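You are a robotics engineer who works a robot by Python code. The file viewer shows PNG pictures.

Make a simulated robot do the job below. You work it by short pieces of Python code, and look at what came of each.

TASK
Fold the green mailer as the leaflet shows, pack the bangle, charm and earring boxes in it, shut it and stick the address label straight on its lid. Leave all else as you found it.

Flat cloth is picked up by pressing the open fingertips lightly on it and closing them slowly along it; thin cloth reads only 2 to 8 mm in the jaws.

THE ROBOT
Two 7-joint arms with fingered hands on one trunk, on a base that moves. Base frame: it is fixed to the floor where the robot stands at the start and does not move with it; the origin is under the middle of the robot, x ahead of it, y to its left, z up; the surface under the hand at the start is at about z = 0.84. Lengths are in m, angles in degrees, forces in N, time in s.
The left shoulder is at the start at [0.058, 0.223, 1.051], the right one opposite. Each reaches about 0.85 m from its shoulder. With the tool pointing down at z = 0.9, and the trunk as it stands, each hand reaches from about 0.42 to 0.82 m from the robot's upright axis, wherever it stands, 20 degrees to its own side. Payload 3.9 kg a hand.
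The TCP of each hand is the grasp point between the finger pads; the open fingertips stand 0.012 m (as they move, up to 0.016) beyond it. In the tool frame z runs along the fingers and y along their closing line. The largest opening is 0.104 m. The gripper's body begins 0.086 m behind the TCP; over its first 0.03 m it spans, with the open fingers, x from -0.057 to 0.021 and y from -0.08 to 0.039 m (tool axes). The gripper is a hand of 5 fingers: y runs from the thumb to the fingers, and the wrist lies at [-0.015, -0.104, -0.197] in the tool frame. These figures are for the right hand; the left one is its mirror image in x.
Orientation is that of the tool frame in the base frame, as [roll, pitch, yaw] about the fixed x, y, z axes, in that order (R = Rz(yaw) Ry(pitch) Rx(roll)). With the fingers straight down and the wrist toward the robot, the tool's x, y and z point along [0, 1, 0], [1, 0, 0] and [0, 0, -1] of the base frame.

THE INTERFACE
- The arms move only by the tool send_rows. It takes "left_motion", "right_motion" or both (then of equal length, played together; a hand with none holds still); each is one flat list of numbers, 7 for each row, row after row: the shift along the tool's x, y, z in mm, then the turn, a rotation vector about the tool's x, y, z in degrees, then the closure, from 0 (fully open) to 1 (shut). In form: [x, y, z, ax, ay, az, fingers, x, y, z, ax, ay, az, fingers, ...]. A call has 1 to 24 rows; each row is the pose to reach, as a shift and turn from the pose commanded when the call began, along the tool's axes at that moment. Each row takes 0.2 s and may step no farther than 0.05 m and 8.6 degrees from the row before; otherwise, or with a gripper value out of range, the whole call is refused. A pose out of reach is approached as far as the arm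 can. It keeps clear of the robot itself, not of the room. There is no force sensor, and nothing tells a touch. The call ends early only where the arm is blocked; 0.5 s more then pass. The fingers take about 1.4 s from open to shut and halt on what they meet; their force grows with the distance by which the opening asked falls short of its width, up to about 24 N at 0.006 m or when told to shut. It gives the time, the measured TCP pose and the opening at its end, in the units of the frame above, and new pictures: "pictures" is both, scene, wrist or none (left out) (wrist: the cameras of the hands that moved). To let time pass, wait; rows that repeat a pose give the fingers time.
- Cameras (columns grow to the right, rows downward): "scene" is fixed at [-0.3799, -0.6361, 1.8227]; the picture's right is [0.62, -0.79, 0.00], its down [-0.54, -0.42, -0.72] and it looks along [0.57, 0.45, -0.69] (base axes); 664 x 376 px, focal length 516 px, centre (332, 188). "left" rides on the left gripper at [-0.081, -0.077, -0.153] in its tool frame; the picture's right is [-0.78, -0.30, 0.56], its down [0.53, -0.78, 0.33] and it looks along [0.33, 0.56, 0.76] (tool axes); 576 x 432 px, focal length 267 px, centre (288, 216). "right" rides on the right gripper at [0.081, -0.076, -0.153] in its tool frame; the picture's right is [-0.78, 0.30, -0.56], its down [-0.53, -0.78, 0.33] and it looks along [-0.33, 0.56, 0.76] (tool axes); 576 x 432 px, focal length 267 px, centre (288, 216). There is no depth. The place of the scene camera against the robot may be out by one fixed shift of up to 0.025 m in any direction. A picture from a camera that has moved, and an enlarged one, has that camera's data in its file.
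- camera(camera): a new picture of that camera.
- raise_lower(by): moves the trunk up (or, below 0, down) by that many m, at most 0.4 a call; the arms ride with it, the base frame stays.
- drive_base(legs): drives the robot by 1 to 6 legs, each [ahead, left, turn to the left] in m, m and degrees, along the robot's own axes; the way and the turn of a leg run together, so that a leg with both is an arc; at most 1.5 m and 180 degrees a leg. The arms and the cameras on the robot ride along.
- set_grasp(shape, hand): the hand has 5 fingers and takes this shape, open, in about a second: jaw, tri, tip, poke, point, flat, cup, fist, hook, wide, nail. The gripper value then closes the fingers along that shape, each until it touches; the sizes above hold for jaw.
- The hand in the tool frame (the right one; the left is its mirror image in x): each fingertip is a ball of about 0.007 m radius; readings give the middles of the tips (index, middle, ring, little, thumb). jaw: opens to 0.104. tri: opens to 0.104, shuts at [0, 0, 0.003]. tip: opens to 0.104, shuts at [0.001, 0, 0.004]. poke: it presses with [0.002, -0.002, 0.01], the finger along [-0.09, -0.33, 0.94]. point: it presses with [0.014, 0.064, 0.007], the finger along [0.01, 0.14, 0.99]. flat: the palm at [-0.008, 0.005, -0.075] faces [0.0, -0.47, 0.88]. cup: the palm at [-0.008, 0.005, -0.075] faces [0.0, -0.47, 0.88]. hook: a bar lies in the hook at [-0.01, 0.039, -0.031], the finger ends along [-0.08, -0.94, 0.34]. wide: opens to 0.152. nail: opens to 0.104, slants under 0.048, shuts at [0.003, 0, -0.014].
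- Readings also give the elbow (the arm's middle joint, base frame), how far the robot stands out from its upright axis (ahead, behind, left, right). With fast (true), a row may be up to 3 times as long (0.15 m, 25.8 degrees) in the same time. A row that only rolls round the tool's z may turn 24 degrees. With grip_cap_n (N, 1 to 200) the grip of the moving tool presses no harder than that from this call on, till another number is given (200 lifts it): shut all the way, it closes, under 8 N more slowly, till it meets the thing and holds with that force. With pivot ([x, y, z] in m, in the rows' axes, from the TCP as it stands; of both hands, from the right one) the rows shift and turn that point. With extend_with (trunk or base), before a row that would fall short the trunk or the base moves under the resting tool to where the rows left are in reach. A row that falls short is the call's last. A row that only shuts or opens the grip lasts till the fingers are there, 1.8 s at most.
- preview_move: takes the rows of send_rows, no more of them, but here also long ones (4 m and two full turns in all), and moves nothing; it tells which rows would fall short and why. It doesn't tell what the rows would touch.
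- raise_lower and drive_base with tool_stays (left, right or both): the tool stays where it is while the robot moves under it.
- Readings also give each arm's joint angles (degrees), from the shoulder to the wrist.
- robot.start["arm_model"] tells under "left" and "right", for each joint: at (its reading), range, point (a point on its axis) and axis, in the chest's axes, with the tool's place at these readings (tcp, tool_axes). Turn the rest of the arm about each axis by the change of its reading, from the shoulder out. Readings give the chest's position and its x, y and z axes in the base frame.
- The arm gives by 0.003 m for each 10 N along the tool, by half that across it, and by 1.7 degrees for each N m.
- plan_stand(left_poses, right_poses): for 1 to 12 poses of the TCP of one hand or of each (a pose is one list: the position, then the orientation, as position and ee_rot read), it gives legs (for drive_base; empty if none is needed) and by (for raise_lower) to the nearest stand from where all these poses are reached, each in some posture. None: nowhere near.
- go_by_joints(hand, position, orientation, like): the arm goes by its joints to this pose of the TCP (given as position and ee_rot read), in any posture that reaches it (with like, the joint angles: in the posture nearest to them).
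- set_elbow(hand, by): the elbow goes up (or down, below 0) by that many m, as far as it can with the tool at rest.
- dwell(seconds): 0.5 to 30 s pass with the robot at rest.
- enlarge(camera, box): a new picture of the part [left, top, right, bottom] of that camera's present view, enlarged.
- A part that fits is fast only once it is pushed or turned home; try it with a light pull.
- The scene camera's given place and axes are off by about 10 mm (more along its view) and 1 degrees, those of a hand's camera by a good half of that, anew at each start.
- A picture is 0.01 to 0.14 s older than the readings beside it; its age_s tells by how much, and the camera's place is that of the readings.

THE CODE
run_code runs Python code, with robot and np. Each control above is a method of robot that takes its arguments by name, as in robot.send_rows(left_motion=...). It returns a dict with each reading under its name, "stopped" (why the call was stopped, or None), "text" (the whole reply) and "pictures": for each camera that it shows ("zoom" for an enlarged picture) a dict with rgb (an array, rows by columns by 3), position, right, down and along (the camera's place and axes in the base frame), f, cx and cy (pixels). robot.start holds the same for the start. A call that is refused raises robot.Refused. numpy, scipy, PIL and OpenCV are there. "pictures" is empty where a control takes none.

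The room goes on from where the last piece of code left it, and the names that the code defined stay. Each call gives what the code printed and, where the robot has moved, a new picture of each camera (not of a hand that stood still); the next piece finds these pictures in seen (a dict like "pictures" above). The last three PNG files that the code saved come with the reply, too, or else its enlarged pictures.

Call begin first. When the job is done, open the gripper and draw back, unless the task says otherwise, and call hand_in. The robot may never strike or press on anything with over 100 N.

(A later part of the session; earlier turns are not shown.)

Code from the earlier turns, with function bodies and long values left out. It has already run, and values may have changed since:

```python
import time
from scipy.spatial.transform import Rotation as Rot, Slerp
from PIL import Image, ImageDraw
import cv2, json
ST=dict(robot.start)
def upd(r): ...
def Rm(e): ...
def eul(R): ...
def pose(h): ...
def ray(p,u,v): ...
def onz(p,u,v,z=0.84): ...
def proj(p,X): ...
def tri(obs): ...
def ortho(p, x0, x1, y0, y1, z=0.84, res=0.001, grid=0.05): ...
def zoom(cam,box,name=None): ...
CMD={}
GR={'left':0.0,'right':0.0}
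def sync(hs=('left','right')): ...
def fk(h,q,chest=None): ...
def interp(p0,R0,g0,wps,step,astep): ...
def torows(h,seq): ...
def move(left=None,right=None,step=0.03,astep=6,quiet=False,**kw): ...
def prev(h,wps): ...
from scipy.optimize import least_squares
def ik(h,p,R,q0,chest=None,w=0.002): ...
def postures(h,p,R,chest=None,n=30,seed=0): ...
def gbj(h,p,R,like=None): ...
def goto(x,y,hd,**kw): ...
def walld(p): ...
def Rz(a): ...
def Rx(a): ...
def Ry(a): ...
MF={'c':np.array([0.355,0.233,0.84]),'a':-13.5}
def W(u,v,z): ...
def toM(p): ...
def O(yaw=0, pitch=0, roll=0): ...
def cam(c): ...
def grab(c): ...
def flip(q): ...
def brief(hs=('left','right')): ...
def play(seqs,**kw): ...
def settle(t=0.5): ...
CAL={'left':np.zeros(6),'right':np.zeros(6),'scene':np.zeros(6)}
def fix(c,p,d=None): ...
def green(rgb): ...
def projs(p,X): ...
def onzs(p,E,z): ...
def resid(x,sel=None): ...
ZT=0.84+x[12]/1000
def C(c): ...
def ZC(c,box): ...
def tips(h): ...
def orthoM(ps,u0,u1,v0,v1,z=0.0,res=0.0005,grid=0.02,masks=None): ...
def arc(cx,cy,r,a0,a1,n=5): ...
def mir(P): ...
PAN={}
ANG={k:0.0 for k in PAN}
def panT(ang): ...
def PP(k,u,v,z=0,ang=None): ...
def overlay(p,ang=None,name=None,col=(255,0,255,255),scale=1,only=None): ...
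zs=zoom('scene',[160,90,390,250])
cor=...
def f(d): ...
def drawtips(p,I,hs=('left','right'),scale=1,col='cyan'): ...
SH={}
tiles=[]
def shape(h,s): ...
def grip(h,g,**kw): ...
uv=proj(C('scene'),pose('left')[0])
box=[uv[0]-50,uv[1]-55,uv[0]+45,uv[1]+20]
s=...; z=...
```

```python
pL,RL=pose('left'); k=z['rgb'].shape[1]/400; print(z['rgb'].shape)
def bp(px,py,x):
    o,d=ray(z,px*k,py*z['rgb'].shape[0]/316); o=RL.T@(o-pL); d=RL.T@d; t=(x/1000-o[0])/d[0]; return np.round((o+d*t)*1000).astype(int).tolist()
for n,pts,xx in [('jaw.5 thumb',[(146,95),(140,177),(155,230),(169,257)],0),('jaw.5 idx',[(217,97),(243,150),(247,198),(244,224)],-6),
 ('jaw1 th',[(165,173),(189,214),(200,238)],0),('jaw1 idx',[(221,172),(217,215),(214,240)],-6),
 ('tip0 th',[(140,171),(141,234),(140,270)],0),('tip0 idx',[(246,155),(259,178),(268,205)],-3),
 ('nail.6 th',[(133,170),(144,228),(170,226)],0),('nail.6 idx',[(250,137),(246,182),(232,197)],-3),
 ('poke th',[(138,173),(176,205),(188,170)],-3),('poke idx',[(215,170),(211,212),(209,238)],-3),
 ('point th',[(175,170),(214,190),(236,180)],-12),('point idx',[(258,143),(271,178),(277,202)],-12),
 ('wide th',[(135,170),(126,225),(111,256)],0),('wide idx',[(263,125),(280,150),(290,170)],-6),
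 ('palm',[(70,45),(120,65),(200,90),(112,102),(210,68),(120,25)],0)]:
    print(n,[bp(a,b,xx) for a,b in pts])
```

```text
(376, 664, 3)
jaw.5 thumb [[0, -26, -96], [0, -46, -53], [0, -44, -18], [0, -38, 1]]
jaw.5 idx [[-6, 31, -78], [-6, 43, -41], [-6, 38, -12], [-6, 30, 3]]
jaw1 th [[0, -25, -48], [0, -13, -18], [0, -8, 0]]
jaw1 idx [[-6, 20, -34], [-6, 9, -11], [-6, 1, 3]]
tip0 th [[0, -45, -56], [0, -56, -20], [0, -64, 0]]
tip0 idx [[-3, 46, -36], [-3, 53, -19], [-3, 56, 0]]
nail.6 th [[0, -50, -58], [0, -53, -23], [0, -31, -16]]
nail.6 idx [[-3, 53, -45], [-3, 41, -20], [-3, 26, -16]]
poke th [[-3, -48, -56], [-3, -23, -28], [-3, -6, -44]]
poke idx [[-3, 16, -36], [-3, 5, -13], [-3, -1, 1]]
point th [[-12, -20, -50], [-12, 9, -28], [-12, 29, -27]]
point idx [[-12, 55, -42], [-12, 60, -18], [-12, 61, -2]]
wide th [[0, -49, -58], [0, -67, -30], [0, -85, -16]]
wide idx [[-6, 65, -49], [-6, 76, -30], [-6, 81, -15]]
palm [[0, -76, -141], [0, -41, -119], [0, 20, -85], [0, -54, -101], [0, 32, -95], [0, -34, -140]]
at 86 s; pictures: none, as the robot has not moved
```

```python
SHAPE={'left':'jaw','right':'jaw'}
def shape(h,s):
    r=upd(robot.set_grasp(shape=s,hand=h)); GR[h]=0.0; SHAPE[h]=s
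    if r['stopped']: print('STOPPED',r['stopped'])
def _l(g,tab):
    gs=[a for a,_ in tab]; A=np.array([b for _,b in tab],float)
    return np.array([[np.interp(g,gs,A[:,i,j]) for j in range(A.shape[2])] for i in range(A.shape[1])])
def handcaps(s,g):
    # left hand, mm; list of (name,a,b,r)
    TH={'jaw':[(0,[(-45,-56),(-56,-20),(-59,2)]),(0.5,[(-44,-53),(-43,-18),(-34,2)]),(1,[(-25,-48),(-13,-18),(-6,2)])],
        'nail':[(0,[(-45,-56),(-56,-20),(-59,2)]),(0.55,[(-50,-58),(-54,-23),(-31,-14)]),(1,[(-45,-55),(-29,-22),(-6,-15)])],
        'wide':[(0,[(-49,-58),(-67,-30),(-83,-15)]),(0.32,[(-45,-56),(-56,-20),(-59,2)]),(0.66,[(-44,-53),(-43,-18),(-34,2)]),(1,[(-25,-48),(-13,-18),(-6,2)])],
        'poke':[(0,[(-48,-56),(-23,-28),(-2,-41)])],'point':[(0,[(-20,-50),(9,-28),(31,-28)])],'fist':[(0,[(-25,-50),(-3,-21),(18,-19)])],
        'flat':[(0,[(8,-73),(38,-57),(57,-47)])],'hook':[(0,[(5,-70),(30,-52),(48,-42)])]}
    IX={'jaw':[(0,[(48,-39),(55,-18),(58,3)]),(0.5,[(43,-39),(38,-15),(33,4)]),(1,[(22,-34),(12,-13),(6,4)])],
        'nail':[(0,[(46,-38),(53,-18),(57,3)]),(0.55,[(54,-45),(44,-22),(31,-14)]),(1,[(35,-36),(20,-20),(4,-14)])],
        'wide':[(0,[(65,-49),(76,-30),(83,-14)]),(0.32,[(48,-39),(55,-18),(58,3)]),(0.66,[(43,-39),(38,-15),(33,4)]),(1,[(22,-34),(12,-13),(6,4)])],
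        'poke':[(0,[(17,-36),(7,-14),(2,3)])],'point':[(0,[(55,-42),(60,-18),(63,0)])],'fist':[(0,[(20,-35),(-3,-38),(-6,-57)])],
        'flat':[(0,[(65,-54),(83,-40),(96,-24)])],'hook':[(0,[(58,-48),(51,-24),(33,-18)]),(1,[(30,-35),(6,-38),(3,-58)])]}
    key={'tip':'jaw','tri':'jaw'}.get(s,s)
    th=_l(g,TH[key]); ix=_l(g,IX[key]); caps=[]
    tx={'poke':(0,-3,-6),'point':(-8,-15,-19),'fist':(-8,-16,-20),'flat':(-28,-36,-39),'hook':(-30,-42,-47)}.get(s,(0,0,0))
    P=[(0,-28,-96)]+[(tx[i],*th[i]) for i in range(3)]
    for i,r in enumerate((13,9.5,8)): caps.append(('th%d'%i,P[i],P[i+1],r))
    x0={'poke':-2,'point':-14,'tip':-1,'nail':-1,'flat':-13,'hook':-8}.get(s,-6)
    P=[(-12,28,-79),((x0*2-12)/3,*ix[0]),(x0,*ix[1]),(x0,*ix[2])]
    for i,r in enumerate((9,8,7)): caps.append(('ix%d'%i,P[i],P[i+1],r))
    for j,(xx,mcp,dz) in enumerate(((11,(28,-81),1),(27,(24,-82),-3),(43,(16,-86),-17))):
        if s in('jaw','wide','flat','hook') or (s=='tri' and j==0):
            o=ix+np.array([[3 if j==0 else 0,dz*0.6],[1,dz*0.9],[1,dz]])
            if s=='flat': o=ix+np.array([[(5,2),(8,4),(10,5)],[(0,0),(0,0),(1,0)],[(-12,-8),(-17,-10),(-21,-13)]][j]); xx=(11,32,54)[j]
        else: o=np.array([(22,-33),(-3,-30),(-5,-48)])+np.array([-3*j,-6*j])
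        P=[(xx,*mcp)]+[(xx,*a) for a in o]
        for i,r in enumerate((9,8,7)): caps.append(('f%d%d'%(j+2,i),P[i],P[i+1],r))
    for xx in (-8,10,28,43): caps.append(('palm',(xx,20,-87),(xx*0.7+5,-41,-120),15))
    caps+=[('heel',(0,-50,-120),(30,-50,-120),20),('flange',(15,-64,-143),(15,-85,-170),33),('wrist',(15,-104,-197),(15,-104,-198),52),('cam',(-81,-77,-153),(-86,-86,-166),21)]
    return caps
def handpts(h,p,R,s,g):
    N=[];X=[];Rr=[]
    for n,a,b,r in handcaps(s,g):
        a=np.array(a,float);b=np.array(b,float); m=max(2,int(np.linalg.norm(b-a)/4)+1)
        for t in np.linspace(0,1,m):
            q=a+(b-a)*t
            if h=='right': q=q*[-1,1,1]
            N.append(n);X.append(q/1000);Rr.append(r/1000)
    return np.array(N),(np.array(X)@R.T+p-MF['c'])@Rz(MF['a']),np.array(Rr)
def polydist(P,ol):
    ol=np.array(ol,float)/1000; a=ol; b=np.roll(ol,-1,0); d=b-a
    t=np.clip(((P[:,None]-a)*d).sum(-1)/np.maximum((d*d).sum(-1),1e-12),0,1)
    dist=np.linalg.norm(P[:,None]-(a+t[...,None]*d),axis=-1).min(1)
    cr=((a[:,1]>P[:,None,1])!=(b[:,1]>P[:,None,1]))&(P[:,None,0]<(b[:,0]-a[:,0])*(P[:,None,1]-a[:,1])/(b[:,1]-a[:,1]+1e-15)+a[:,0])
    return np.where(cr.sum(1)%2==1,0,dist)
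TABLE=np.array([[0.29,0.62],[0.97,0.50]])
def clear(h,p,R,g,ang=None,s=None,thr=8,skip=()):
    N,X,Rr=handpts(h,p,R,s or SHAPE[h],g); T=panT(ang or ANG); out={}
    for k,(par,hp,ax,ol) in PAN.items():
        if k in skip: continue
        L=(X-T[k][:3,3])@T[k][:3,:3]; d=np.hypot(polydist(L[:,:2],ol),L[:,2])-Rr-0.001; i=d.argmin()
        if d[i]*1000<thr: out[k]=(str(N[i]),round(d[i]*1000),'in' if L[i,2]>0 else 'out')
    return out
def handdist(L,Rg,sl=None,sr=None):
    a=handpts('left',L[0],L[1],sl or SHAPE['left'],L[2]); b=handpts('right',Rg[0],Rg[1],sr or SHAPE['right'],Rg[2])
    d=np.linalg.norm(a[1][:,None]-b[1],axis=-1)-a[2][:,None]-b[2]; i,j=np.unravel_index(d.argmin(),d.shape)
    return round(d[i,j]*1000),str(a[0][i]),str(b[0][j])
def ikc(h,p,R):
    q,e=ik(h,p,R,ST[h+'_joint angles']); el=fk(h,q)[2][3]
    return 'q %s err %.0f elbz %.2f'%(np.round(q).astype(int).tolist(),e,el[2])+(' wall %.3f'%walld(el) if h=='left' else '')
def tipsM(h): return np.round(np.array([toM(t) for t in tips(h)])*1000,1)
def at(h,pt,R,local):
    l=np.array(local,float)/1000
    if h=='right': l=l*[-1,1,1]
    return W(*(np.array(pt,float)/1000))-R@l
def Wm(u,v,z): return W(u/1000,v/1000,z/1000)
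move(left=(Wm(25,50,40),O(0,0,0),0.5))
for zz in (22,18,15,13,12,11,10):
    move(left=(Wm(25,50,zz),None,None),step=0.01,quiet=True); settle(0.5)
    print(zz,np.round(toM(pose('left')[0])*1000,1),ST['left_ee_rot'],tipsM('left')[:,2],np.round(np.array(ST['left_fingertips'])[:,1:]*1000,1).tolist())
brief()
```

```text
left M [25.2 48.3 40.1] err [ 0.2 -1.7  0.1] deg 0.3 w 0.0611 elbz 1.07 wall 0.201 q [102, 41, -90, 90, 63, -68, 53]
22 [26.3 49.  22.3] [-179.9, -0.1, 75.9] [18.8 18.3 22.3 35.6 18.6] [[33.4, 3.4], [33.3, 4.0], [32.4, 0.0], [35.7, -13.3], [-34.3, 3.8]]
18 [24.7 49.7 17.8] [-179.9, -0.1, 76.0] [14.3 13.8 17.8 31.1 14.1] [[33.4, 3.4], [33.3, 4.0], [32.4, 0.0], [35.7, -13.3], [-34.3, 3.8]]
15 [24.1 50.2 16. ] [-179.9, -0.1, 76.0] [12.5 12.  16.  29.3 12.3] [[33.4, 3.4], [33.3, 4.0], [32.4, 0.0], [35.7, -13.3], [-34.3, 3.8]]
13 [24.8 50.5 12. ] [-179.9, -0.1, 76.0] [ 8.5  8.  12.  25.3  8.3] [[33.4, 3.4], [33.3, 4.0], [32.4, 0.0], [35.7, -13.3], [-34.3, 3.8]]
12 [24.9 49.4 12.9] [-179.9, -0.1, 76.0] [ 9.4  8.9 12.9 26.2  9.2] [[33.4, 3.4], [33.3, 4.0], [32.4, 0.0], [35.7, -13.3], [-34.3, 3.8]]
11 [24.6 48.8 12.3] [180.0, 0.0, 76.1] [ 8.9  8.3 12.3 25.6  8.5] [[33.4, 3.4], [33.3, 4.0], [32.4, 0.0], [35.7, -13.3], [-34.3, 3.8]]
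10 [24.4 48.7 12. ] [179.8, 0.2, 76.0] [ 8.8  8.1 12.  25.3  8.1] [[33.4, 3.4], [33.3, 4.0], [32.4, 0.0], [35.7, -13.3], [-34.3, 3.8]]
left M [24.4 48.7 12. ] err [-0.6 -1.3  2. ] deg 0.3 w 0.052 elbz 1.06 wall 0.200 q [98, 42, -90, 90, 60, -65, 55]
right M [-197.9 -300.3  158.9] err [ 2.1 -0.3 -1.1] deg 0.1 w 0.1038 elbz 1.15  q [126, 54, -87, 133, 83, -84, 71]
at 95 s; pictures: scene, left
```

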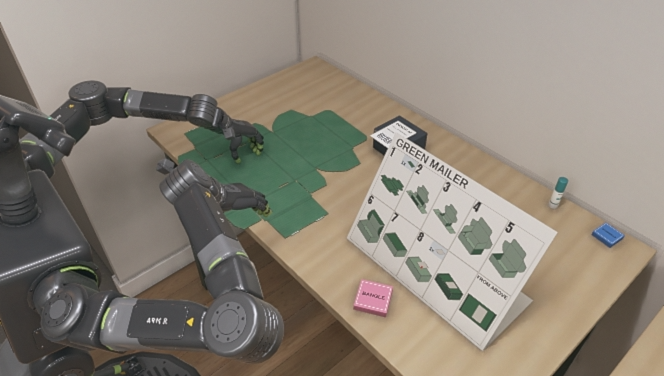

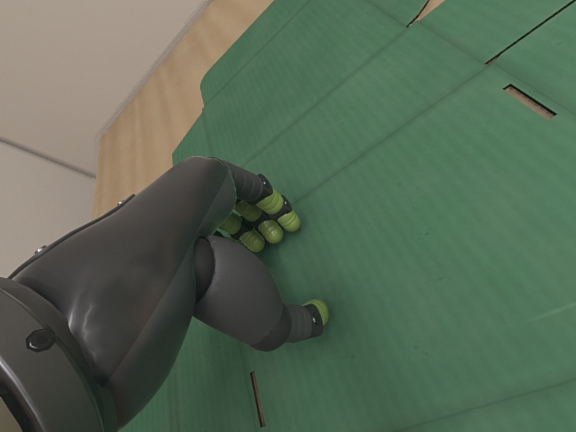

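```python
def onpanel(k,u,v,z,ang): return PP(k,u,v,z,ang)*1000
def pathF(th,v=-70):
    A=dict(ANG);A['F']=th
    pt=onpanel('F',np.interp(th,[0,30,90],[-146,-143,-138]),v,-8.5,A)
    R=O(20,np.interp(th,[0,70,130],[50,5,-5]),0)
    return at('right',pt,R,(0,-34,2)),R,A
for th in (0,15,30,50,70,90,110,125):
    p,R,A=pathF(th)
    print(th,np.round(toM(p)*1000),clear('right',p,R,0.5,A,thr=5),clear('left',*CMD['left'],0.5,A,skip=('base',)),handdist((*CMD['left'],0.5),(p,R,0.5)),ikc('right',p,R))
```

```text
0 [-127.  -63.   19.] {'F': ('th2', -3, 'out')} {} (88, 'cam', 'f20') q [76, 16, -100, 120, -24, -87, 92] err 0 elbz 0.93
15 [-121.  -62.   33.] {'F': ('th2', -3, 'out')} {} (68, 'cam', 'f20') q [93, 14, -105, 121, -1, -88, 101] err 0 elbz 1.02
30 [-112.  -60.   45.] {'F': ('th2', -2, 'out')} {} (49, 'cam', 'f20') q [95, 15, -98, 119, 15, -83, 93] err 0 elbz 1.04
50 [-95. -59.  56.] {'F': ('th2', -1, 'out')} {} (21, 'cam', 'palm') q [106, 13, -98, 110, 39, -74, 89] err 0 elbz 1.10
70 [-75. -58.  61.] {'F': ('th2', -1, 'out')} {} (-11, 'cam', 'palm') q [110, 11, -97, 97, 60, -69, 75] err 0 elbz 1.12
90 [-54. -58.  64.] {'F': ('th2', 0, 'out')} {} (-16, 'cam', 'palm') q [110, 9, -96, 89, 66, -68, 68] err 0 elbz 1.12
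110 [-32. -58.  61.] {'F': ('th2', 0, 'out')} {} (-8, 'cam', 'palm') q [109, 7, -96, 80, 71, -67, 60] err 0 elbz 1.12
125 [-17. -58.  54.] {'F': ('th2', 0, 'out')} {'F': ('th0', 0, 'in')} (-4, 'cam', 'heel') q [108, 5, -95, 73, 73, -68, 54] err 0 elbz 1.11
at 95 s; pictures: none, as the robot has not moved
```

```python
PINL=(Wm(35,70,10),O(-25,0,0),0.5); print(ikc('left',*PINL[:2]))
def pathF(th,v=-75):
    A=dict(ANG);A['F']=th
    pt=onpanel('F',np.interp(th,[0,30,90],[-146,-143,-138]),v,-9.5,A)
    R=O(np.interp(th,[0,70],[20,30]),np.interp(th,[0,70,130],[50,5,-5]),0)
    return at('right',pt,R,(0,-34,2)),R,A
for th in (0,15,30,50,70,90,110,125):
    p,R,A=pathF(th)
    print(th,np.round(toM(p)*1000),clear('right',p,R,0.5,A,thr=5),clear('left',*PINL,A,skip=('base',)),handdist(PINL,(p,R,0.5)),ikc('right',p,R))
```

```text
q [94, 45, -84, 82, 78, -56, 14] err 0 elbz 1.04 wall 0.184
0 [-127.  -68.   18.] {'F': ('th2', -2, 'out')} {'B': ('f22', 0, 'in')} (110, 'cam', 'ix0') q [76, 17, -100, 121, -25, -87, 93] err 0 elbz 0.93
15 [-122.  -66.   32.] {'F': ('th2', -2, 'out')} {'B': ('f22', 0, 'in')} (92, 'cam', 'ix0') q [87, 17, -100, 122, -5, -84, 93] err 0 elbz 0.99
30 [-113.  -63.   44.] {'F': ('th2', -1, 'out')} {'B': ('f22', 0, 'in')} (76, 'cam', 'ix0') q [98, 17, -100, 120, 15, -77, 94] err 0 elbz 1.05
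50 [-97. -61.  56.] {'F': ('th2', 0, 'out')} {'B': ('f22', 0, 'in')} (56, 'cam', 'ix0') q [105, 17, -97, 111, 39, -68, 82] err 0 elbz 1.09
70 [-78. -58.  61.] {'F': ('th2', 1, 'out')} {'B': ('f22', 0, 'in')} (40, 'cam', 'palm') q [109, 14, -96, 97, 62, -63, 64] err 0 elbz 1.11
90 [-57. -58.  64.] {'F': ('th2', 1, 'out')} {'B': ('f22', 0, 'in')} (40, 'cam', 'palm') q [109, 12, -95, 90, 68, -63, 56] err 0 elbz 1.11
110 [-36. -58.  62.] {'F': ('th2', 1, 'out')} {'B': ('f22', 0, 'in')} (47, 'cam', 'cam') q [106, 9, -92, 81, 71, -65, 48] err 0 elbz 1.10
125 [-20. -58.  55.] {'F': ('th2', 0, 'out')} {'B': ('f22', 0, 'in')} (31, 'cam', 'cam') q [105, 6, -92, 74, 75, -66, 42] err 0 elbz 1.09
at 95 s; pictures: none, as the robot has not moved
```

```python
PINL=(Wm(30,70,10),O(-25,0,0),0.5)
move(left=[(Wm(25,50,30),None,None),(Wm(30,70,30),PINL[1],None)],quiet=True); move(left=PINL,step=0.006)
p,R,A=pathF(0); d=lambda u,v,z: Rz(MF['a'])@np.array([u,v,z])/1000
move(right=[(p+d(-20,-20,70),R,0.5),(p+d(-28,-5,-6),R,0.5)])
settle(); print(tipsM('right'))
move(right=(p+d(0,0,-5),R,0.5),step=0.008); settle(); print(tipsM('right'))
```

```text
left M [31.3 69.9 12.1] err [ 1.3 -0.1  2.1] deg 0.2 w 0.0519 elbz 1.05 wall 0.183 q [97, 45, -88, 83, 80, -54, 15]
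right M [-155.5  -72.    10.6] err [-0.6  1.1 -1.2] deg 0.2 w 0.0516 elbz 0.99  q [88, 13, -115, 125, -20, -98, 106]
[[-135.1  -58.4   31.9]
 [-129.1  -74.7   33.1]
 [-126.5  -91.2   35.8]
 [-128.8 -108.8   45.4]
 [-174.2  -79.1  -17.1]]
right M [-127.1  -68.9   13.2] err [-0.2 -0.9  0.4] deg 0.3 w 0.0516 elbz 0.99  q [89, 14, -113, 121, -19, -92, 106]
[[-107.   -55.4   34.7]
 [-101.   -71.8   35.9]
 [ -98.4  -88.3   38.6]
 [-100.7 -105.9   48.2]
 [-146.1  -76.1  -14.3]]
at 104 s; pictures: scene, right, left
```

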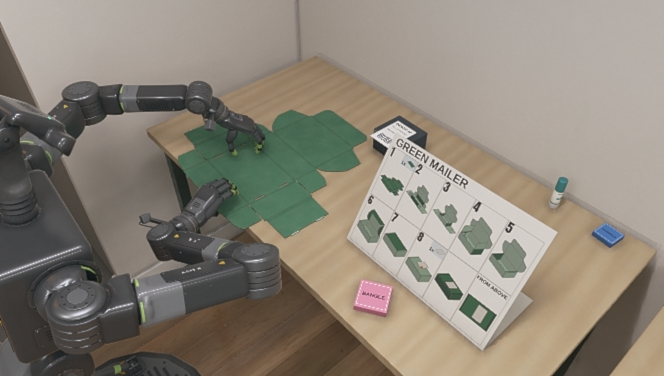

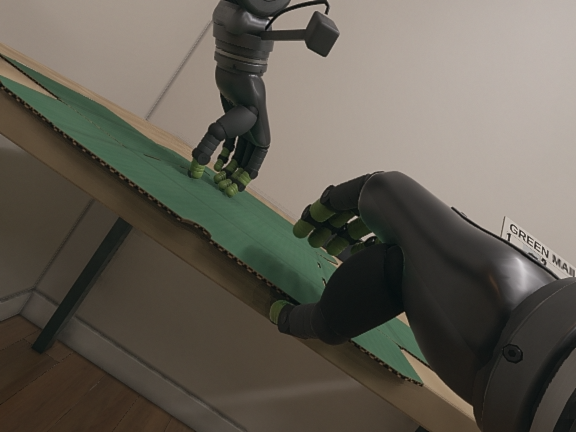

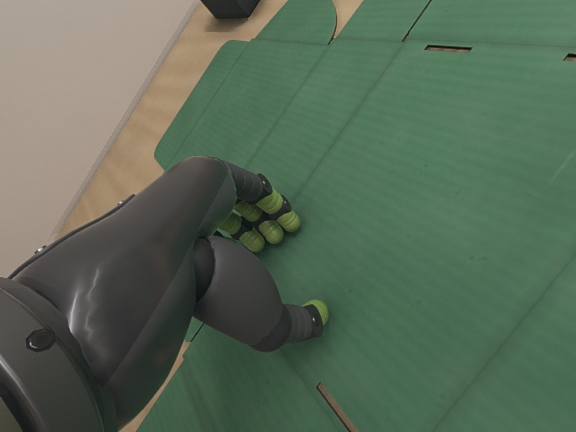

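```python
def goF(ths,**kw): return move(right=[(*pathF(t)[:2],0.5) for t in ths],**kw)
def sheet(ims,name,cols=2,w=664):
    T=[]
    for I in ims:
        I=I if isinstance(I,Image.Image) else Image.fromarray(I); T.append(I.resize((w,int(I.height*w/I.width)),Image.BICUBIC))
    hh=max(t.height for t in T); rows=(len(T)+cols-1)//cols; S=Image.new('RGB',(w*cols,hh*rows))
    for i,t in enumerate(T): S.paste(t,((i%cols)*w,(i//cols)*hh))
    S.save(name)
goF([0,5,10,15,20,25,30,35,40,45,50]); settle()
a=ZC('scene',[160,110,340,240]); b=C('right')
goF([45,40,35,30,25,20,15,10]); settle(1.0)
c=ZC('scene',[160,110,340,240]); e=C('right')
sheet([overlay(a,{'F':50}),overlay(b,{'F':50}),overlay(c,{'F':20}),overlay(e,{'F':20})],'t.png')
```

```text
right M [-97.3 -60.4  54.5] err [ 0.1  0.1 -1. ] deg 0.2 w 0.0509 elbz 1.09  q [105, 17, -97, 112, 39, -67, 82]
right M [-124.8  -66.8   26. ] err [-0.8 -0.3 -1.3] deg 0.2 w 0.0513 elbz 1.02  q [93, 16, -108, 123, -7, -87, 103]
at 110 s; pictures: scene, right, left, t.png
```

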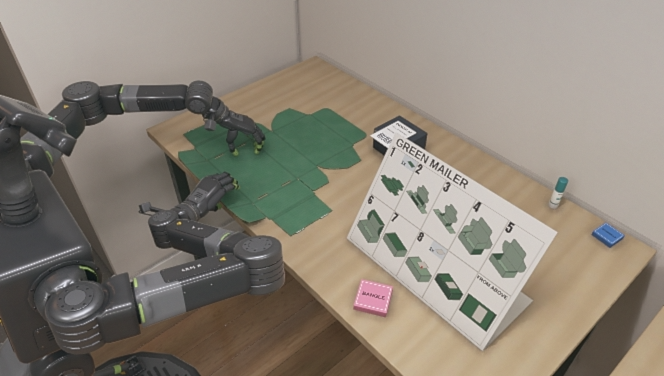

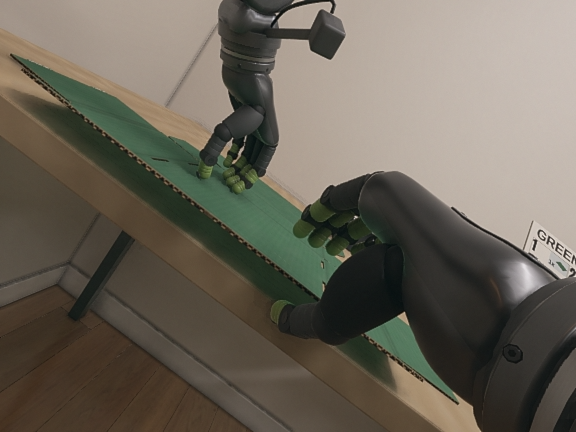

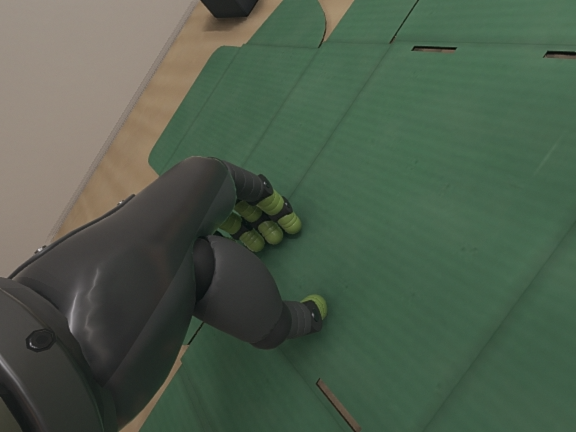

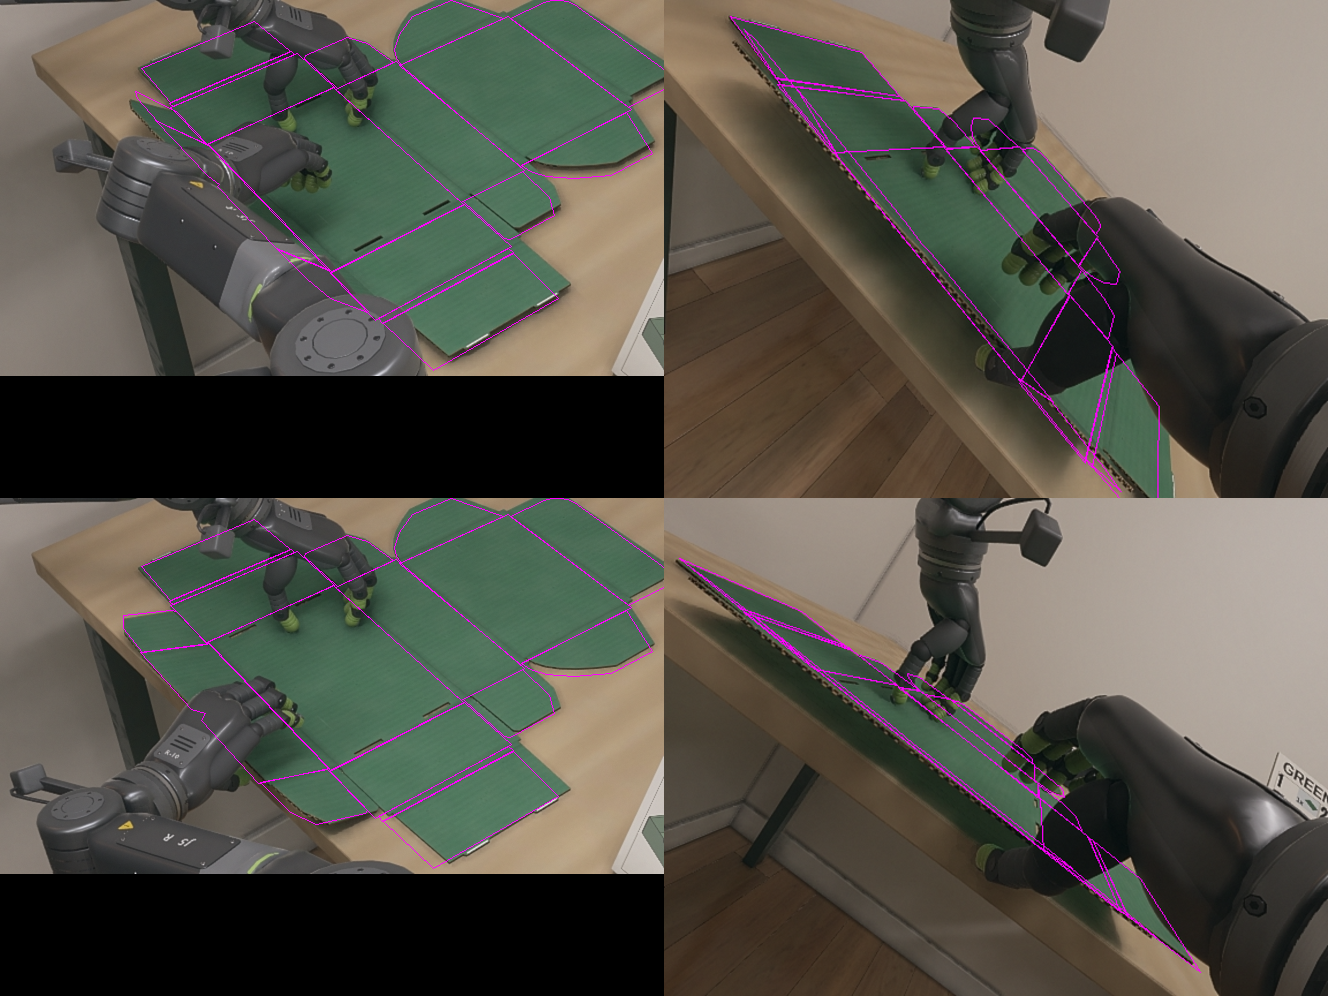

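```python
def classes(rgb):
    a=cv2.GaussianBlur(np.ascontiguousarray(rgb),(0,0),0.8).astype(np.float32); s=a.sum(-1)+20; R,G,B=a[...,0],a[...,1],a[...,2]
    g=((G-R)/s>0.035)&(B>0.58*G)
    bg=(~g)&((R-B)/s>0.035)&(R>G)&(s>200)|((~g)&(s>480))
    return g,bg
def rendermask(p,ang,c,a,sc,tilt=(0,0,0),th=0.0012):
    T=panT(ang); Hh,Ww=p['rgb'].shape[:2]; m=np.zeros((int(Hh*sc*2),int(Ww*sc*2)),np.uint8); R=Rz(a)@Rx(tilt[0])@Ry(tilt[1])
    for k,(par,hp,ax,ol) in PAN.items():
        L=np.c_[np.array(ol,float)/1000,np.zeros(len(ol))]
        n=T[k][:3,2]; X0=L@T[k][:3,:3].T+T[k][:3,3]
        side=np.sign((p['position']-(c+R@X0.mean(0)))@(R@n))
        X=(X0+n*th*side)@R.T+c+[0,0,tilt[2]/1000]
        w=(X-p['position'])@p['along']
        if (w<0.02).all(): continue
        if (w<0.02).any():
            Y=[]
            for i in range(len(X)):
                j=(i+1)%len(X)
                if w[i]>=0.02: Y.append(X[i])
                if (w[i]>=0.02)!=(w[j]>=0.02): Y.append(X[i]+(X[j]-X[i])*(0.02-w[i])/(w[j]-w[i]))
            X=np.array(Y)
        u,v,_=projs(p,X)
        cv2.fillPoly(m,[np.round((np.c_[u,v]*sc*2-0.5)*16).astype(np.int32)],255,cv2.LINE_8,4)
    return cv2.resize(m,(int(Ww*sc),int(Hh*sc)),interpolation=cv2.INTER_AREA).astype(np.float32)/255
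def fit(ps,keys=(),posefit=True,apply=True,sig=(4,1.2),prior=0.02,tilt=False):
    D=[]
    for p in ps:
        g,bg=classes(p['rgb']); Hh,Ww=g.shape; sc=0.5
        sz=(int(Ww*sc),int(Hh*sc))
        D.append((p,sc,cv2.resize(g.astype(np.float32),sz,interpolation=cv2.INTER_AREA),cv2.resize((g|bg).astype(np.float32),sz,interpolation=cv2.INTER_AREA)))
    n0=(3 if posefit else 0)+(3 if tilt else 0)
    def un(x):
        A=dict(ANG)
        for i,k in enumerate(keys): A[k]=ANG[k]+x[n0+i]
        c=MF['c']+(Rz(MF['a'])@np.r_[x[:2],0]/1000 if posefit else 0); a=MF['a']+(x[2]/3 if posefit else 0)
        return A,c,a,((x[n0-3]/3,x[n0-2]/3,x[n0-1]) if tilt else (0,0,0))
    def res(x,s):
        A,c,a,t=un(x); o=[]
        for p,sc,g,kn in D:
            m=rendermask(p,A,c,a,sc,t); o.append(cv2.GaussianBlur(m*kn-g,(0,0),s)[::2,::2].ravel())
        return np.r_[np.concatenate(o),x*prior]
    x=np.zeros(n0+len(keys))
    for s in sig:
        lam=1e-3
        for it in range(7):
            r=res(x,s); h=0.4*s+0.4
            J=np.stack([(res(x+h*e,s)-res(x-h*e,s))/(2*h) for e in np.eye(len(x))],1)
            w=1/np.sqrt(1+(r/0.5)**2); JJ=(J*w[:,None]).T@J
            dx=-np.linalg.solve(JJ+lam*np.diag(np.diag(JJ)),(J*w[:,None]).T@r)
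            c0=(r**2).sum(); best=min([(float((res(x+dx*t,s)**2).sum()),t) for t in (0.5,1,2,4)])
            if best[0]>=c0: break
            x=x+dx*best[1]
            if np.abs(dx*best[1]).max()<0.1: break
    A,c,a,t=un(x)
    print('fit',('du %.1f dv %.1f dyaw %.2f'%(x[0],x[1],x[2]/3) if posefit else ''),{k:round(A[k],1) for k in keys},np.round(t,1) if tilt else '','cost %.0f'%(res(x,sig[-1])**2).sum())
    if apply: ANG.update(A); MF['c']=c; MF['a']=a
    return A
ANG['F']=20
t0=time.time(); fit([c,e,C('left')],['F']); print(time.time()-t0)
g,bg=classes(c['rgb'])
sheet([overlay(c),overlay(e),np.dstack([bg*255,g*255,g*0]).astype(np.uint8),overlay(C('left'))],'t.png')
print(tipsM('left'),tipsM('right')[4], ST['left_fingertips'])
```

```text
fit du 4.3 dv 0.4 dyaw 1.89 {'F': np.float64(19.9)}  cost 1127
2.674724578857422
[[54.  48.4  6.8]
 [63.  62.5  7.7]
 [70.5 76.7 10.8]
 [80.2 88.5 24. ]
 [ 2.3 82.3  7.3]] [-150.6  -70.3    0.8] [[-0.0059, 0.0305, 0.004], [0.0107, 0.0321, 0.0031], [0.0268, 0.0324, 0.0], [0.0417, 0.0357, -0.0133], [0.0008, -0.0309, 0.0035]]
at 110 s; pictures: t.png
```

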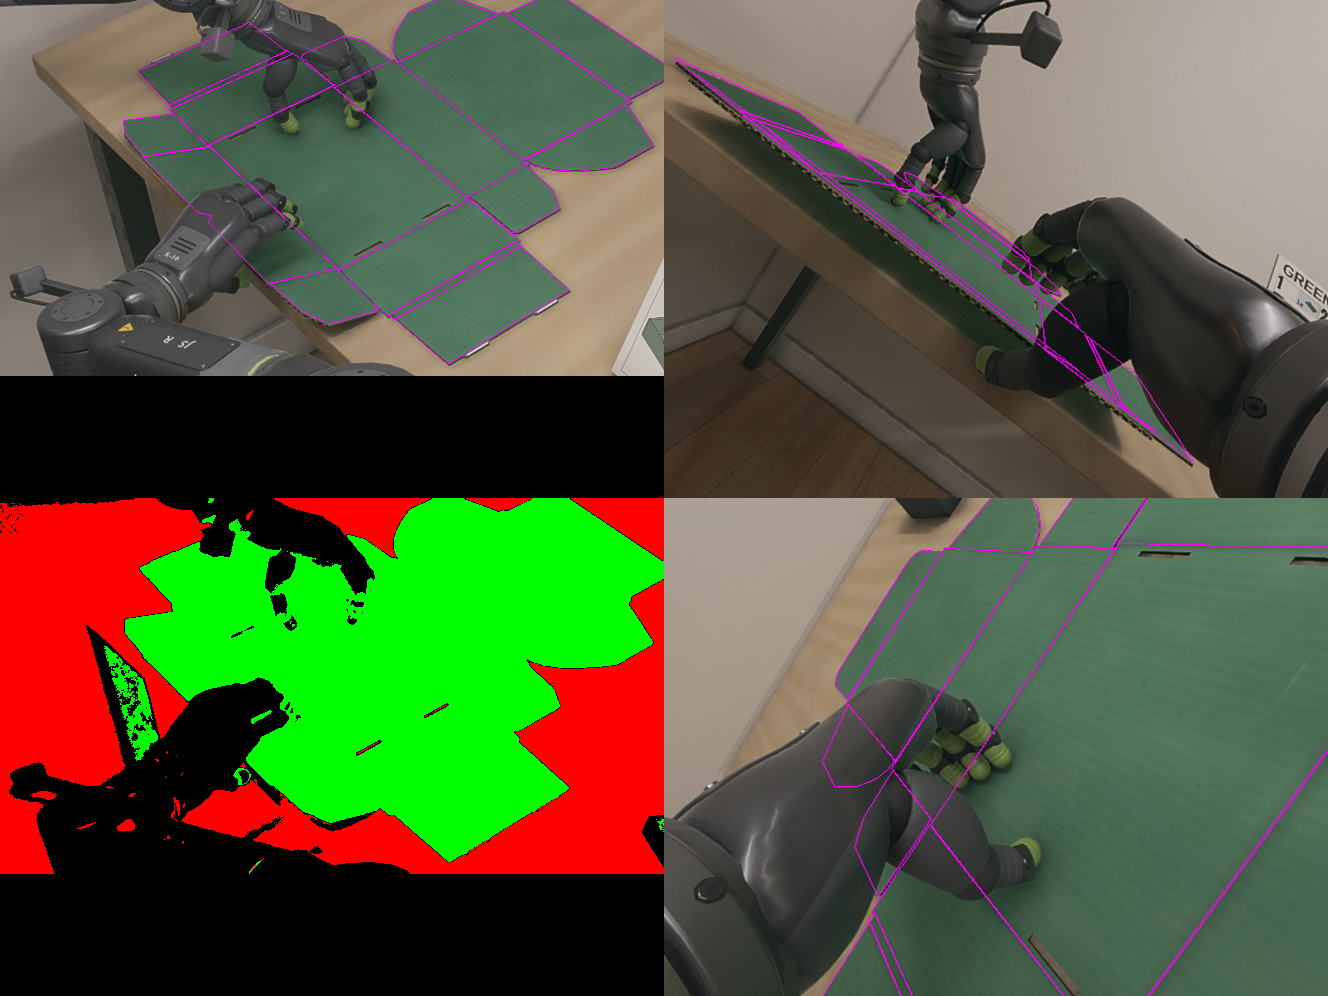

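```python
PINL=(Wm(25,30,9.5),O(-45,0,0),0.3); print(ikc('left',*PINL[:2]))
def pathF(th,v=-50):
    A=dict(ANG);A['F']=th
    pt=onpanel('F',np.interp(th,[0,30,90],[-146,-143,-140]),v,-9.5,A)
    R=O(np.interp(th,[0,70],[25,30]),np.interp(th,[0,70,130],[50,15,15]),0)
    return at('right',pt,R,(0,-34,2)),R,A
for th in (15,30,50,70,90,110,125):
    p,R,A=pathF(th)
    print(th,np.round(toM(p)*1000),clear('right',p,R,0.5,A,thr=5),clear('left',*PINL,A,skip=('base',)),handdist(PINL,(p,R,0.5)),ikc('right',p,R))
```

```text
q [95, 41, -84, 78, 91, -55, -9] err 0 elbz 1.04 wall 0.201
15 [-123.  -40.   33.] {'F': ('th2', -1, 'out')} {'B': ('f32', 1, 'in')} (68, 'cam', 'ix0') q [95, 15, -108, 120, -5, -77, 102] err 0 elbz 1.03
30 [-115.  -38.   46.] {'F': ('th2', 0, 'out')} {'B': ('f32', 1, 'in')} (52, 'cam', 'ix0') q [99, 16, -103, 118, 9, -72, 97] err 0 elbz 1.05
50 [-100.  -36.   60.] {'F': ('th2', 1, 'out')} {'B': ('f32', 1, 'in')} (32, 'cam', 'ix0') q [103, 16, -98, 112, 28, -65, 86] err 0 elbz 1.08
70 [-80. -34.  68.] {'F': ('th2', 1, 'out')} {'B': ('f32', 1, 'in')} (19, 'cam', 'ix0') q [102, 14, -90, 102, 46, -64, 68] err 0 elbz 1.07
90 [-59. -34.  74.] {'F': ('th2', 1, 'out')} {'B': ('f32', 1, 'in')} (24, 'cam', 'palm') q [102, 13, -89, 97, 48, -62, 64] err 0 elbz 1.07
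110 [-36. -34.  73.] {'F': ('th2', 1, 'out')} {'B': ('f32', 1, 'in')} (26, 'palm', 'ix1') q [101, 12, -88, 92, 49, -60, 60] err 0 elbz 1.07
125 [-21. -34.  68.] {'F': ('th2', 1, 'out')} {'B': ('f32', 1, 'in')} (14, 'palm', 'ix1') q [100, 12, -88, 88, 49, -58, 57] err 0 elbz 1.06
at 110 s; pictures: none, as the robot has not moved
```

```python
def d(u,v,z): return Rz(MF['a'])@np.array([u,v,z],float)/1000
PINL=(Wm(20,32,9.5),O(-45,0,0),0.3)
move(left=[(CMD['left'][0]+d(0,0,20),None,None),(PINL[0]+d(0,0,20),PINL[1],0.3)],quiet=True); settle(); move(left=PINL,step=0.006)
goF([10,15,20,25,30,35,40,45,50,55,60,65,70,75,80,85,90]); settle()
a=ZC('scene',[160,90,360,250]); b=C('right'); c=C('left'); ANG['F']=88
fit([a,b,c],['F'],apply=False,tilt=True)
sheet([overlay(a),overlay(b)],'t.png'); print(ST['left_fingertips'],ST['right_fingertips'][4])
```

```text
left M [22.5 32.1 11.9] err [2.5 0.1 2.4] deg 0.2 w 0.0708 elbz 1.04 wall 0.197 q [94, 42, -84, 79, 91, -56, -8]
right M [-58.6 -34.2  74.4] err [-0.1 -0.4  0.7] deg 0.2 w 0.0505 elbz 1.13  q [112, 13, -102, 97, 52, -53, 72]
fit du 25.6 dv -10.4 dyaw 10.77 {'F': np.float64(62.1)} [-0.   1.1 11.7] cost 703
[[-0.0062, 0.0433, 0.004], [0.0102, 0.0423, 0.0034], [0.0271, 0.044, -0.0005], [0.0406, 0.0412, -0.0115], [-0.0009, -0.0495, 0.0013]] [-0.0004, -0.0326, 0.004]
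at 119 s; pictures: scene, right, left, t.png
```

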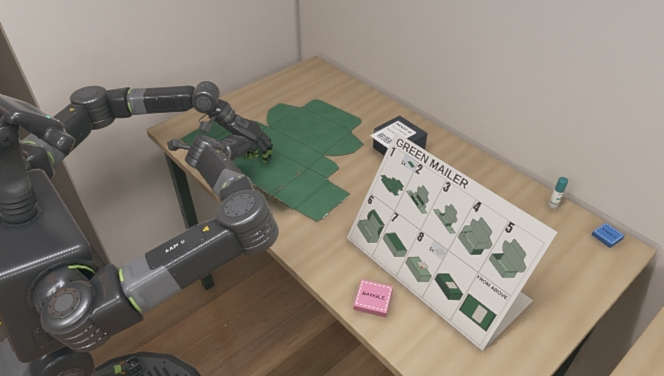

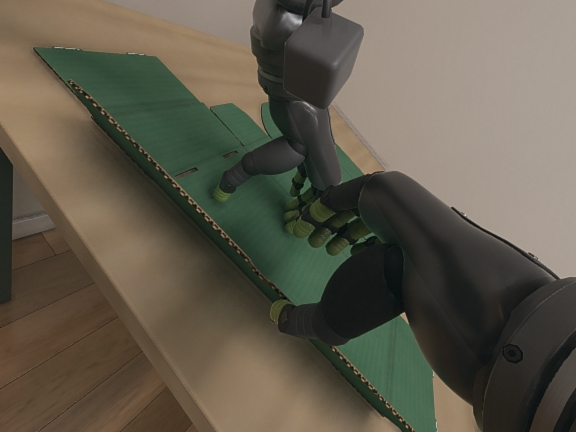

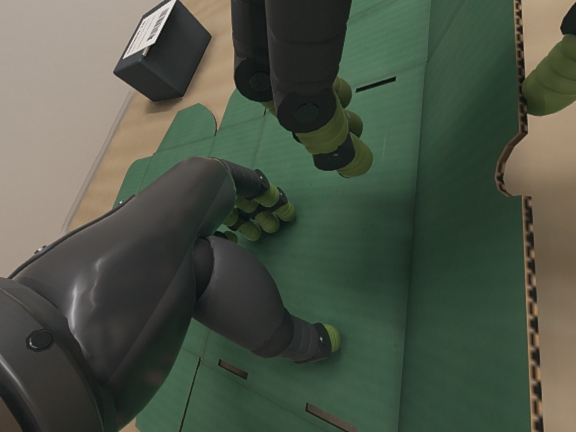

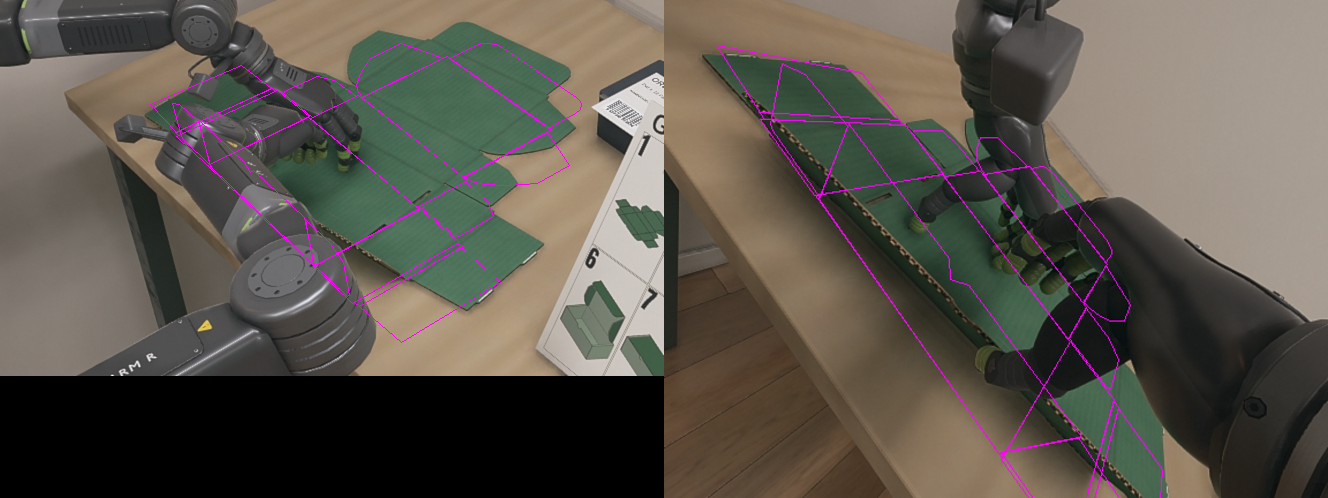

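```python
ANG['F']=63; MF['c']=W(0.025,-0.010,0); MF['a']+=10.7
fit([a,b,c],['F'],apply=False,tilt=True)
fit([a,b,c],['F'])
sheet([overlay(a),overlay(b),overlay(c),drawtips(*(lambda z:(z,Image.fromarray(z['rgb'])))(ZC('right',[190,140,370,275])))],'t.png'); print(tipsM('left'),tipsM('right'),MF); brief()
```

```text
fit du 9.0 dv 8.0 dyaw -0.42 {'F': np.float64(54.3)} [-0.   0.4  2.9] cost 614
fit du 10.9 dv 8.8 dyaw -0.44 {'F': np.float64(52.5)}  cost 624
[[ 12.3  -3.9   8.5]
 [ 25.2   6.3   9. ]
 [ 40.1  14.5  12.9]
 [ 49.6  24.6  23.8]
 [-36.2  75.4  10.8]] [[ -69.6   -1.4   78.6]
 [ -63.   -17.5   79.5]
 [ -58.3  -33.3   83.5]
 [ -54.1  -48.5   95.9]
 [-126.   -28.3   62.2]] {'c': array([0.393 , 0.2314, 0.8432]), 'a': np.float64(-1.7506796190298357)}
left M [-7.3 35.2 12.3] err [1.  1.9 2.8] deg 0.3 w 0.0745 elbz 1.04 wall 0.195 q [94, 42, -84, 78, 91, -56, -8]
right M [-97.5 -17.7  74.6] err [-0.2 -0.2  0.9] deg 0.2 w 0.051 elbz 1.13  q [112, 13, -102, 97, 52, -53, 72]
at 119 s; pictures: t.png
```

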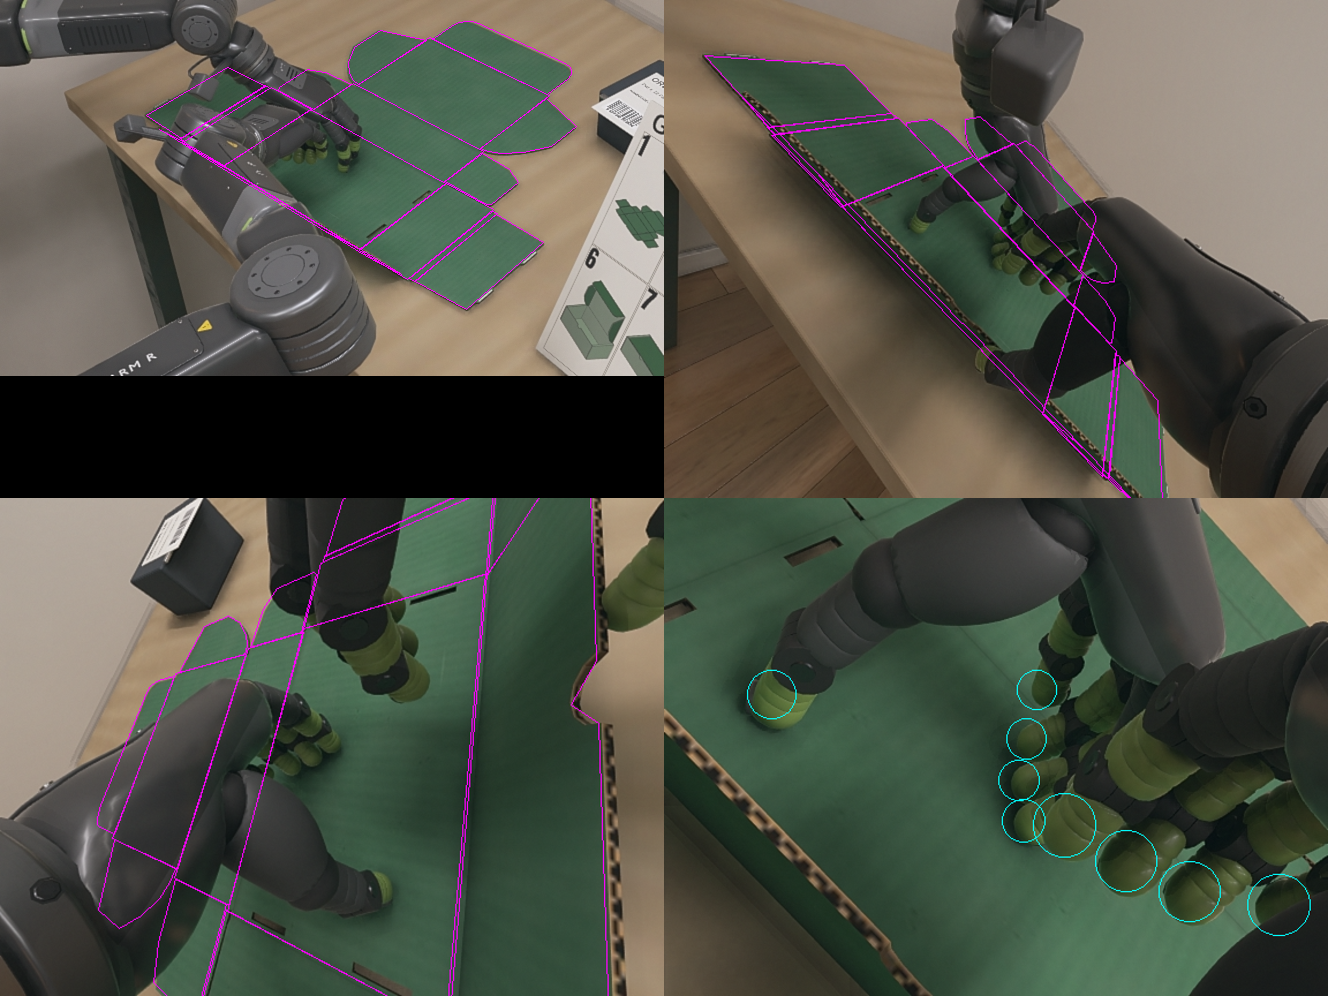

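```python
settle(4.0)
a2=ZC('scene',[160,90,360,250]); b2=C('right'); c2=C('left')
fit([a2,b2,c2],['F'],apply=False,tilt=True); brief(); print(tipsM('left'))
sheet([a['rgb'],a2['rgb'],c['rgb'],c2['rgb']],'t.png')
```

```text
fit du 0.8 dv -1.4 dyaw 0.33 {'F': np.float64(51.8)} [-0.   0.2  1.6] cost 609
left M [-6.8 32.8 11.5] err [ 1.5 -0.5  2. ] deg 0.4 w 0.0746 elbz 1.04 wall 0.195 q [94, 42, -84, 79, 91, -56, -8]
right M [-97.8 -17.9  74.7] err [-0.5 -0.4  1. ] deg 0.1 w 0.0512 elbz 1.13  q [112, 13, -102, 97, 52, -53, 72]
[[ 12.8  -6.3   7.8]
 [ 27.1   3.1   7.6]
 [ 40.6  12.1  12.3]
 [ 53.6  18.8  25. ]
 [-31.9  68.9   8.2]]
at 123 s; pictures: scene, t.png
```

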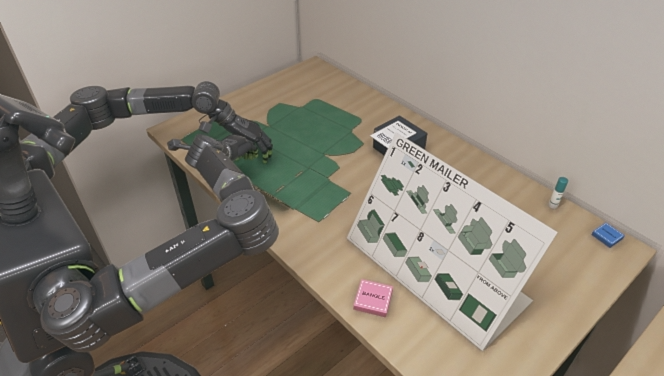

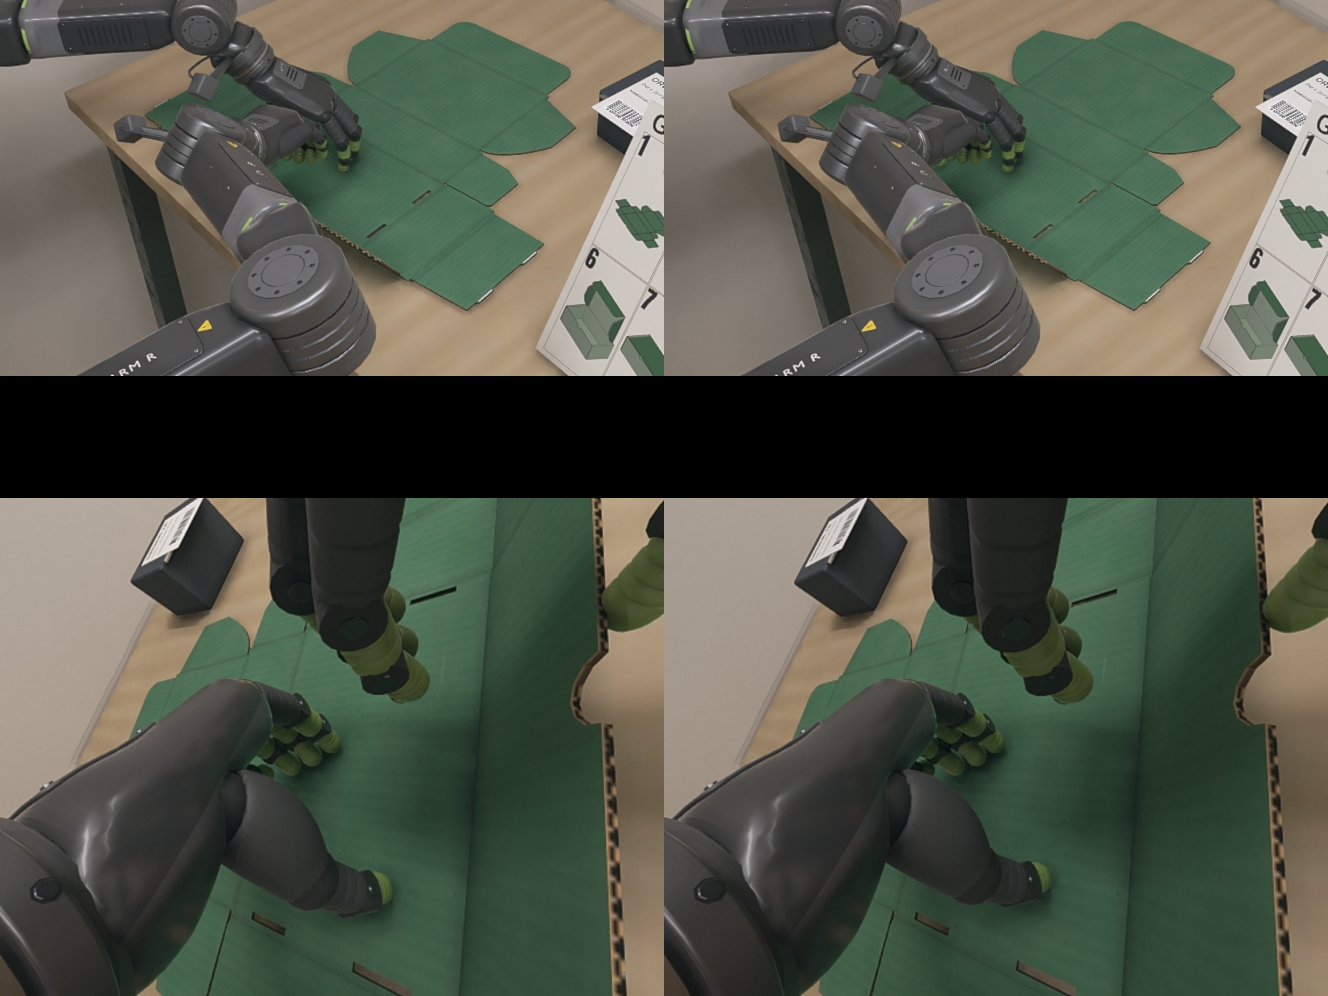

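```python
def rel(h,u,v,z,g=None): return (CMD[h][0]+d(u,v,z),None,g)
p0=CMD['right'][0]
move(right=[(p0+d(-12,0,-6),None,None),(p0+d(-25,0,-8),None,None),(p0+d(-45,-5,10),None,None),(p0+d(-90,-60,60),None,None)],step=0.01)
move(left=rel('left',0,0,70))
settle()
ANG['F']=28
def look(keys=(),box=(160,70,380,250),cams=('left','right'),name='t.png',**kw):
    ps=[ZC('scene',box)]+[C(c) for c in cams]
    if keys is not None: fit(ps,list(keys),**kw)
    sheet([overlay(p) for p in ps],name); return ps
ps=look(['F'])
```

```text
right M [-188.4  -77.1  133.4] err [-1.2  0.4 -0.3] deg 0.2 w 0.0515 elbz 1.17  q [121, 28, -97, 120, 58, -61, 74]
left M [-6.2 34.6 77.8] err [ 2.   1.3 -1.7] deg 0.3 w 0.0709 elbz 1.07 wall 0.198 q [102, 41, -82, 77, 95, -63, -8]
fit du -2.2 dv 0.1 dyaw 0.70 {'F': np.float64(36.9)}  cost 528
at 128 s; pictures: scene, right, left, t.png
```

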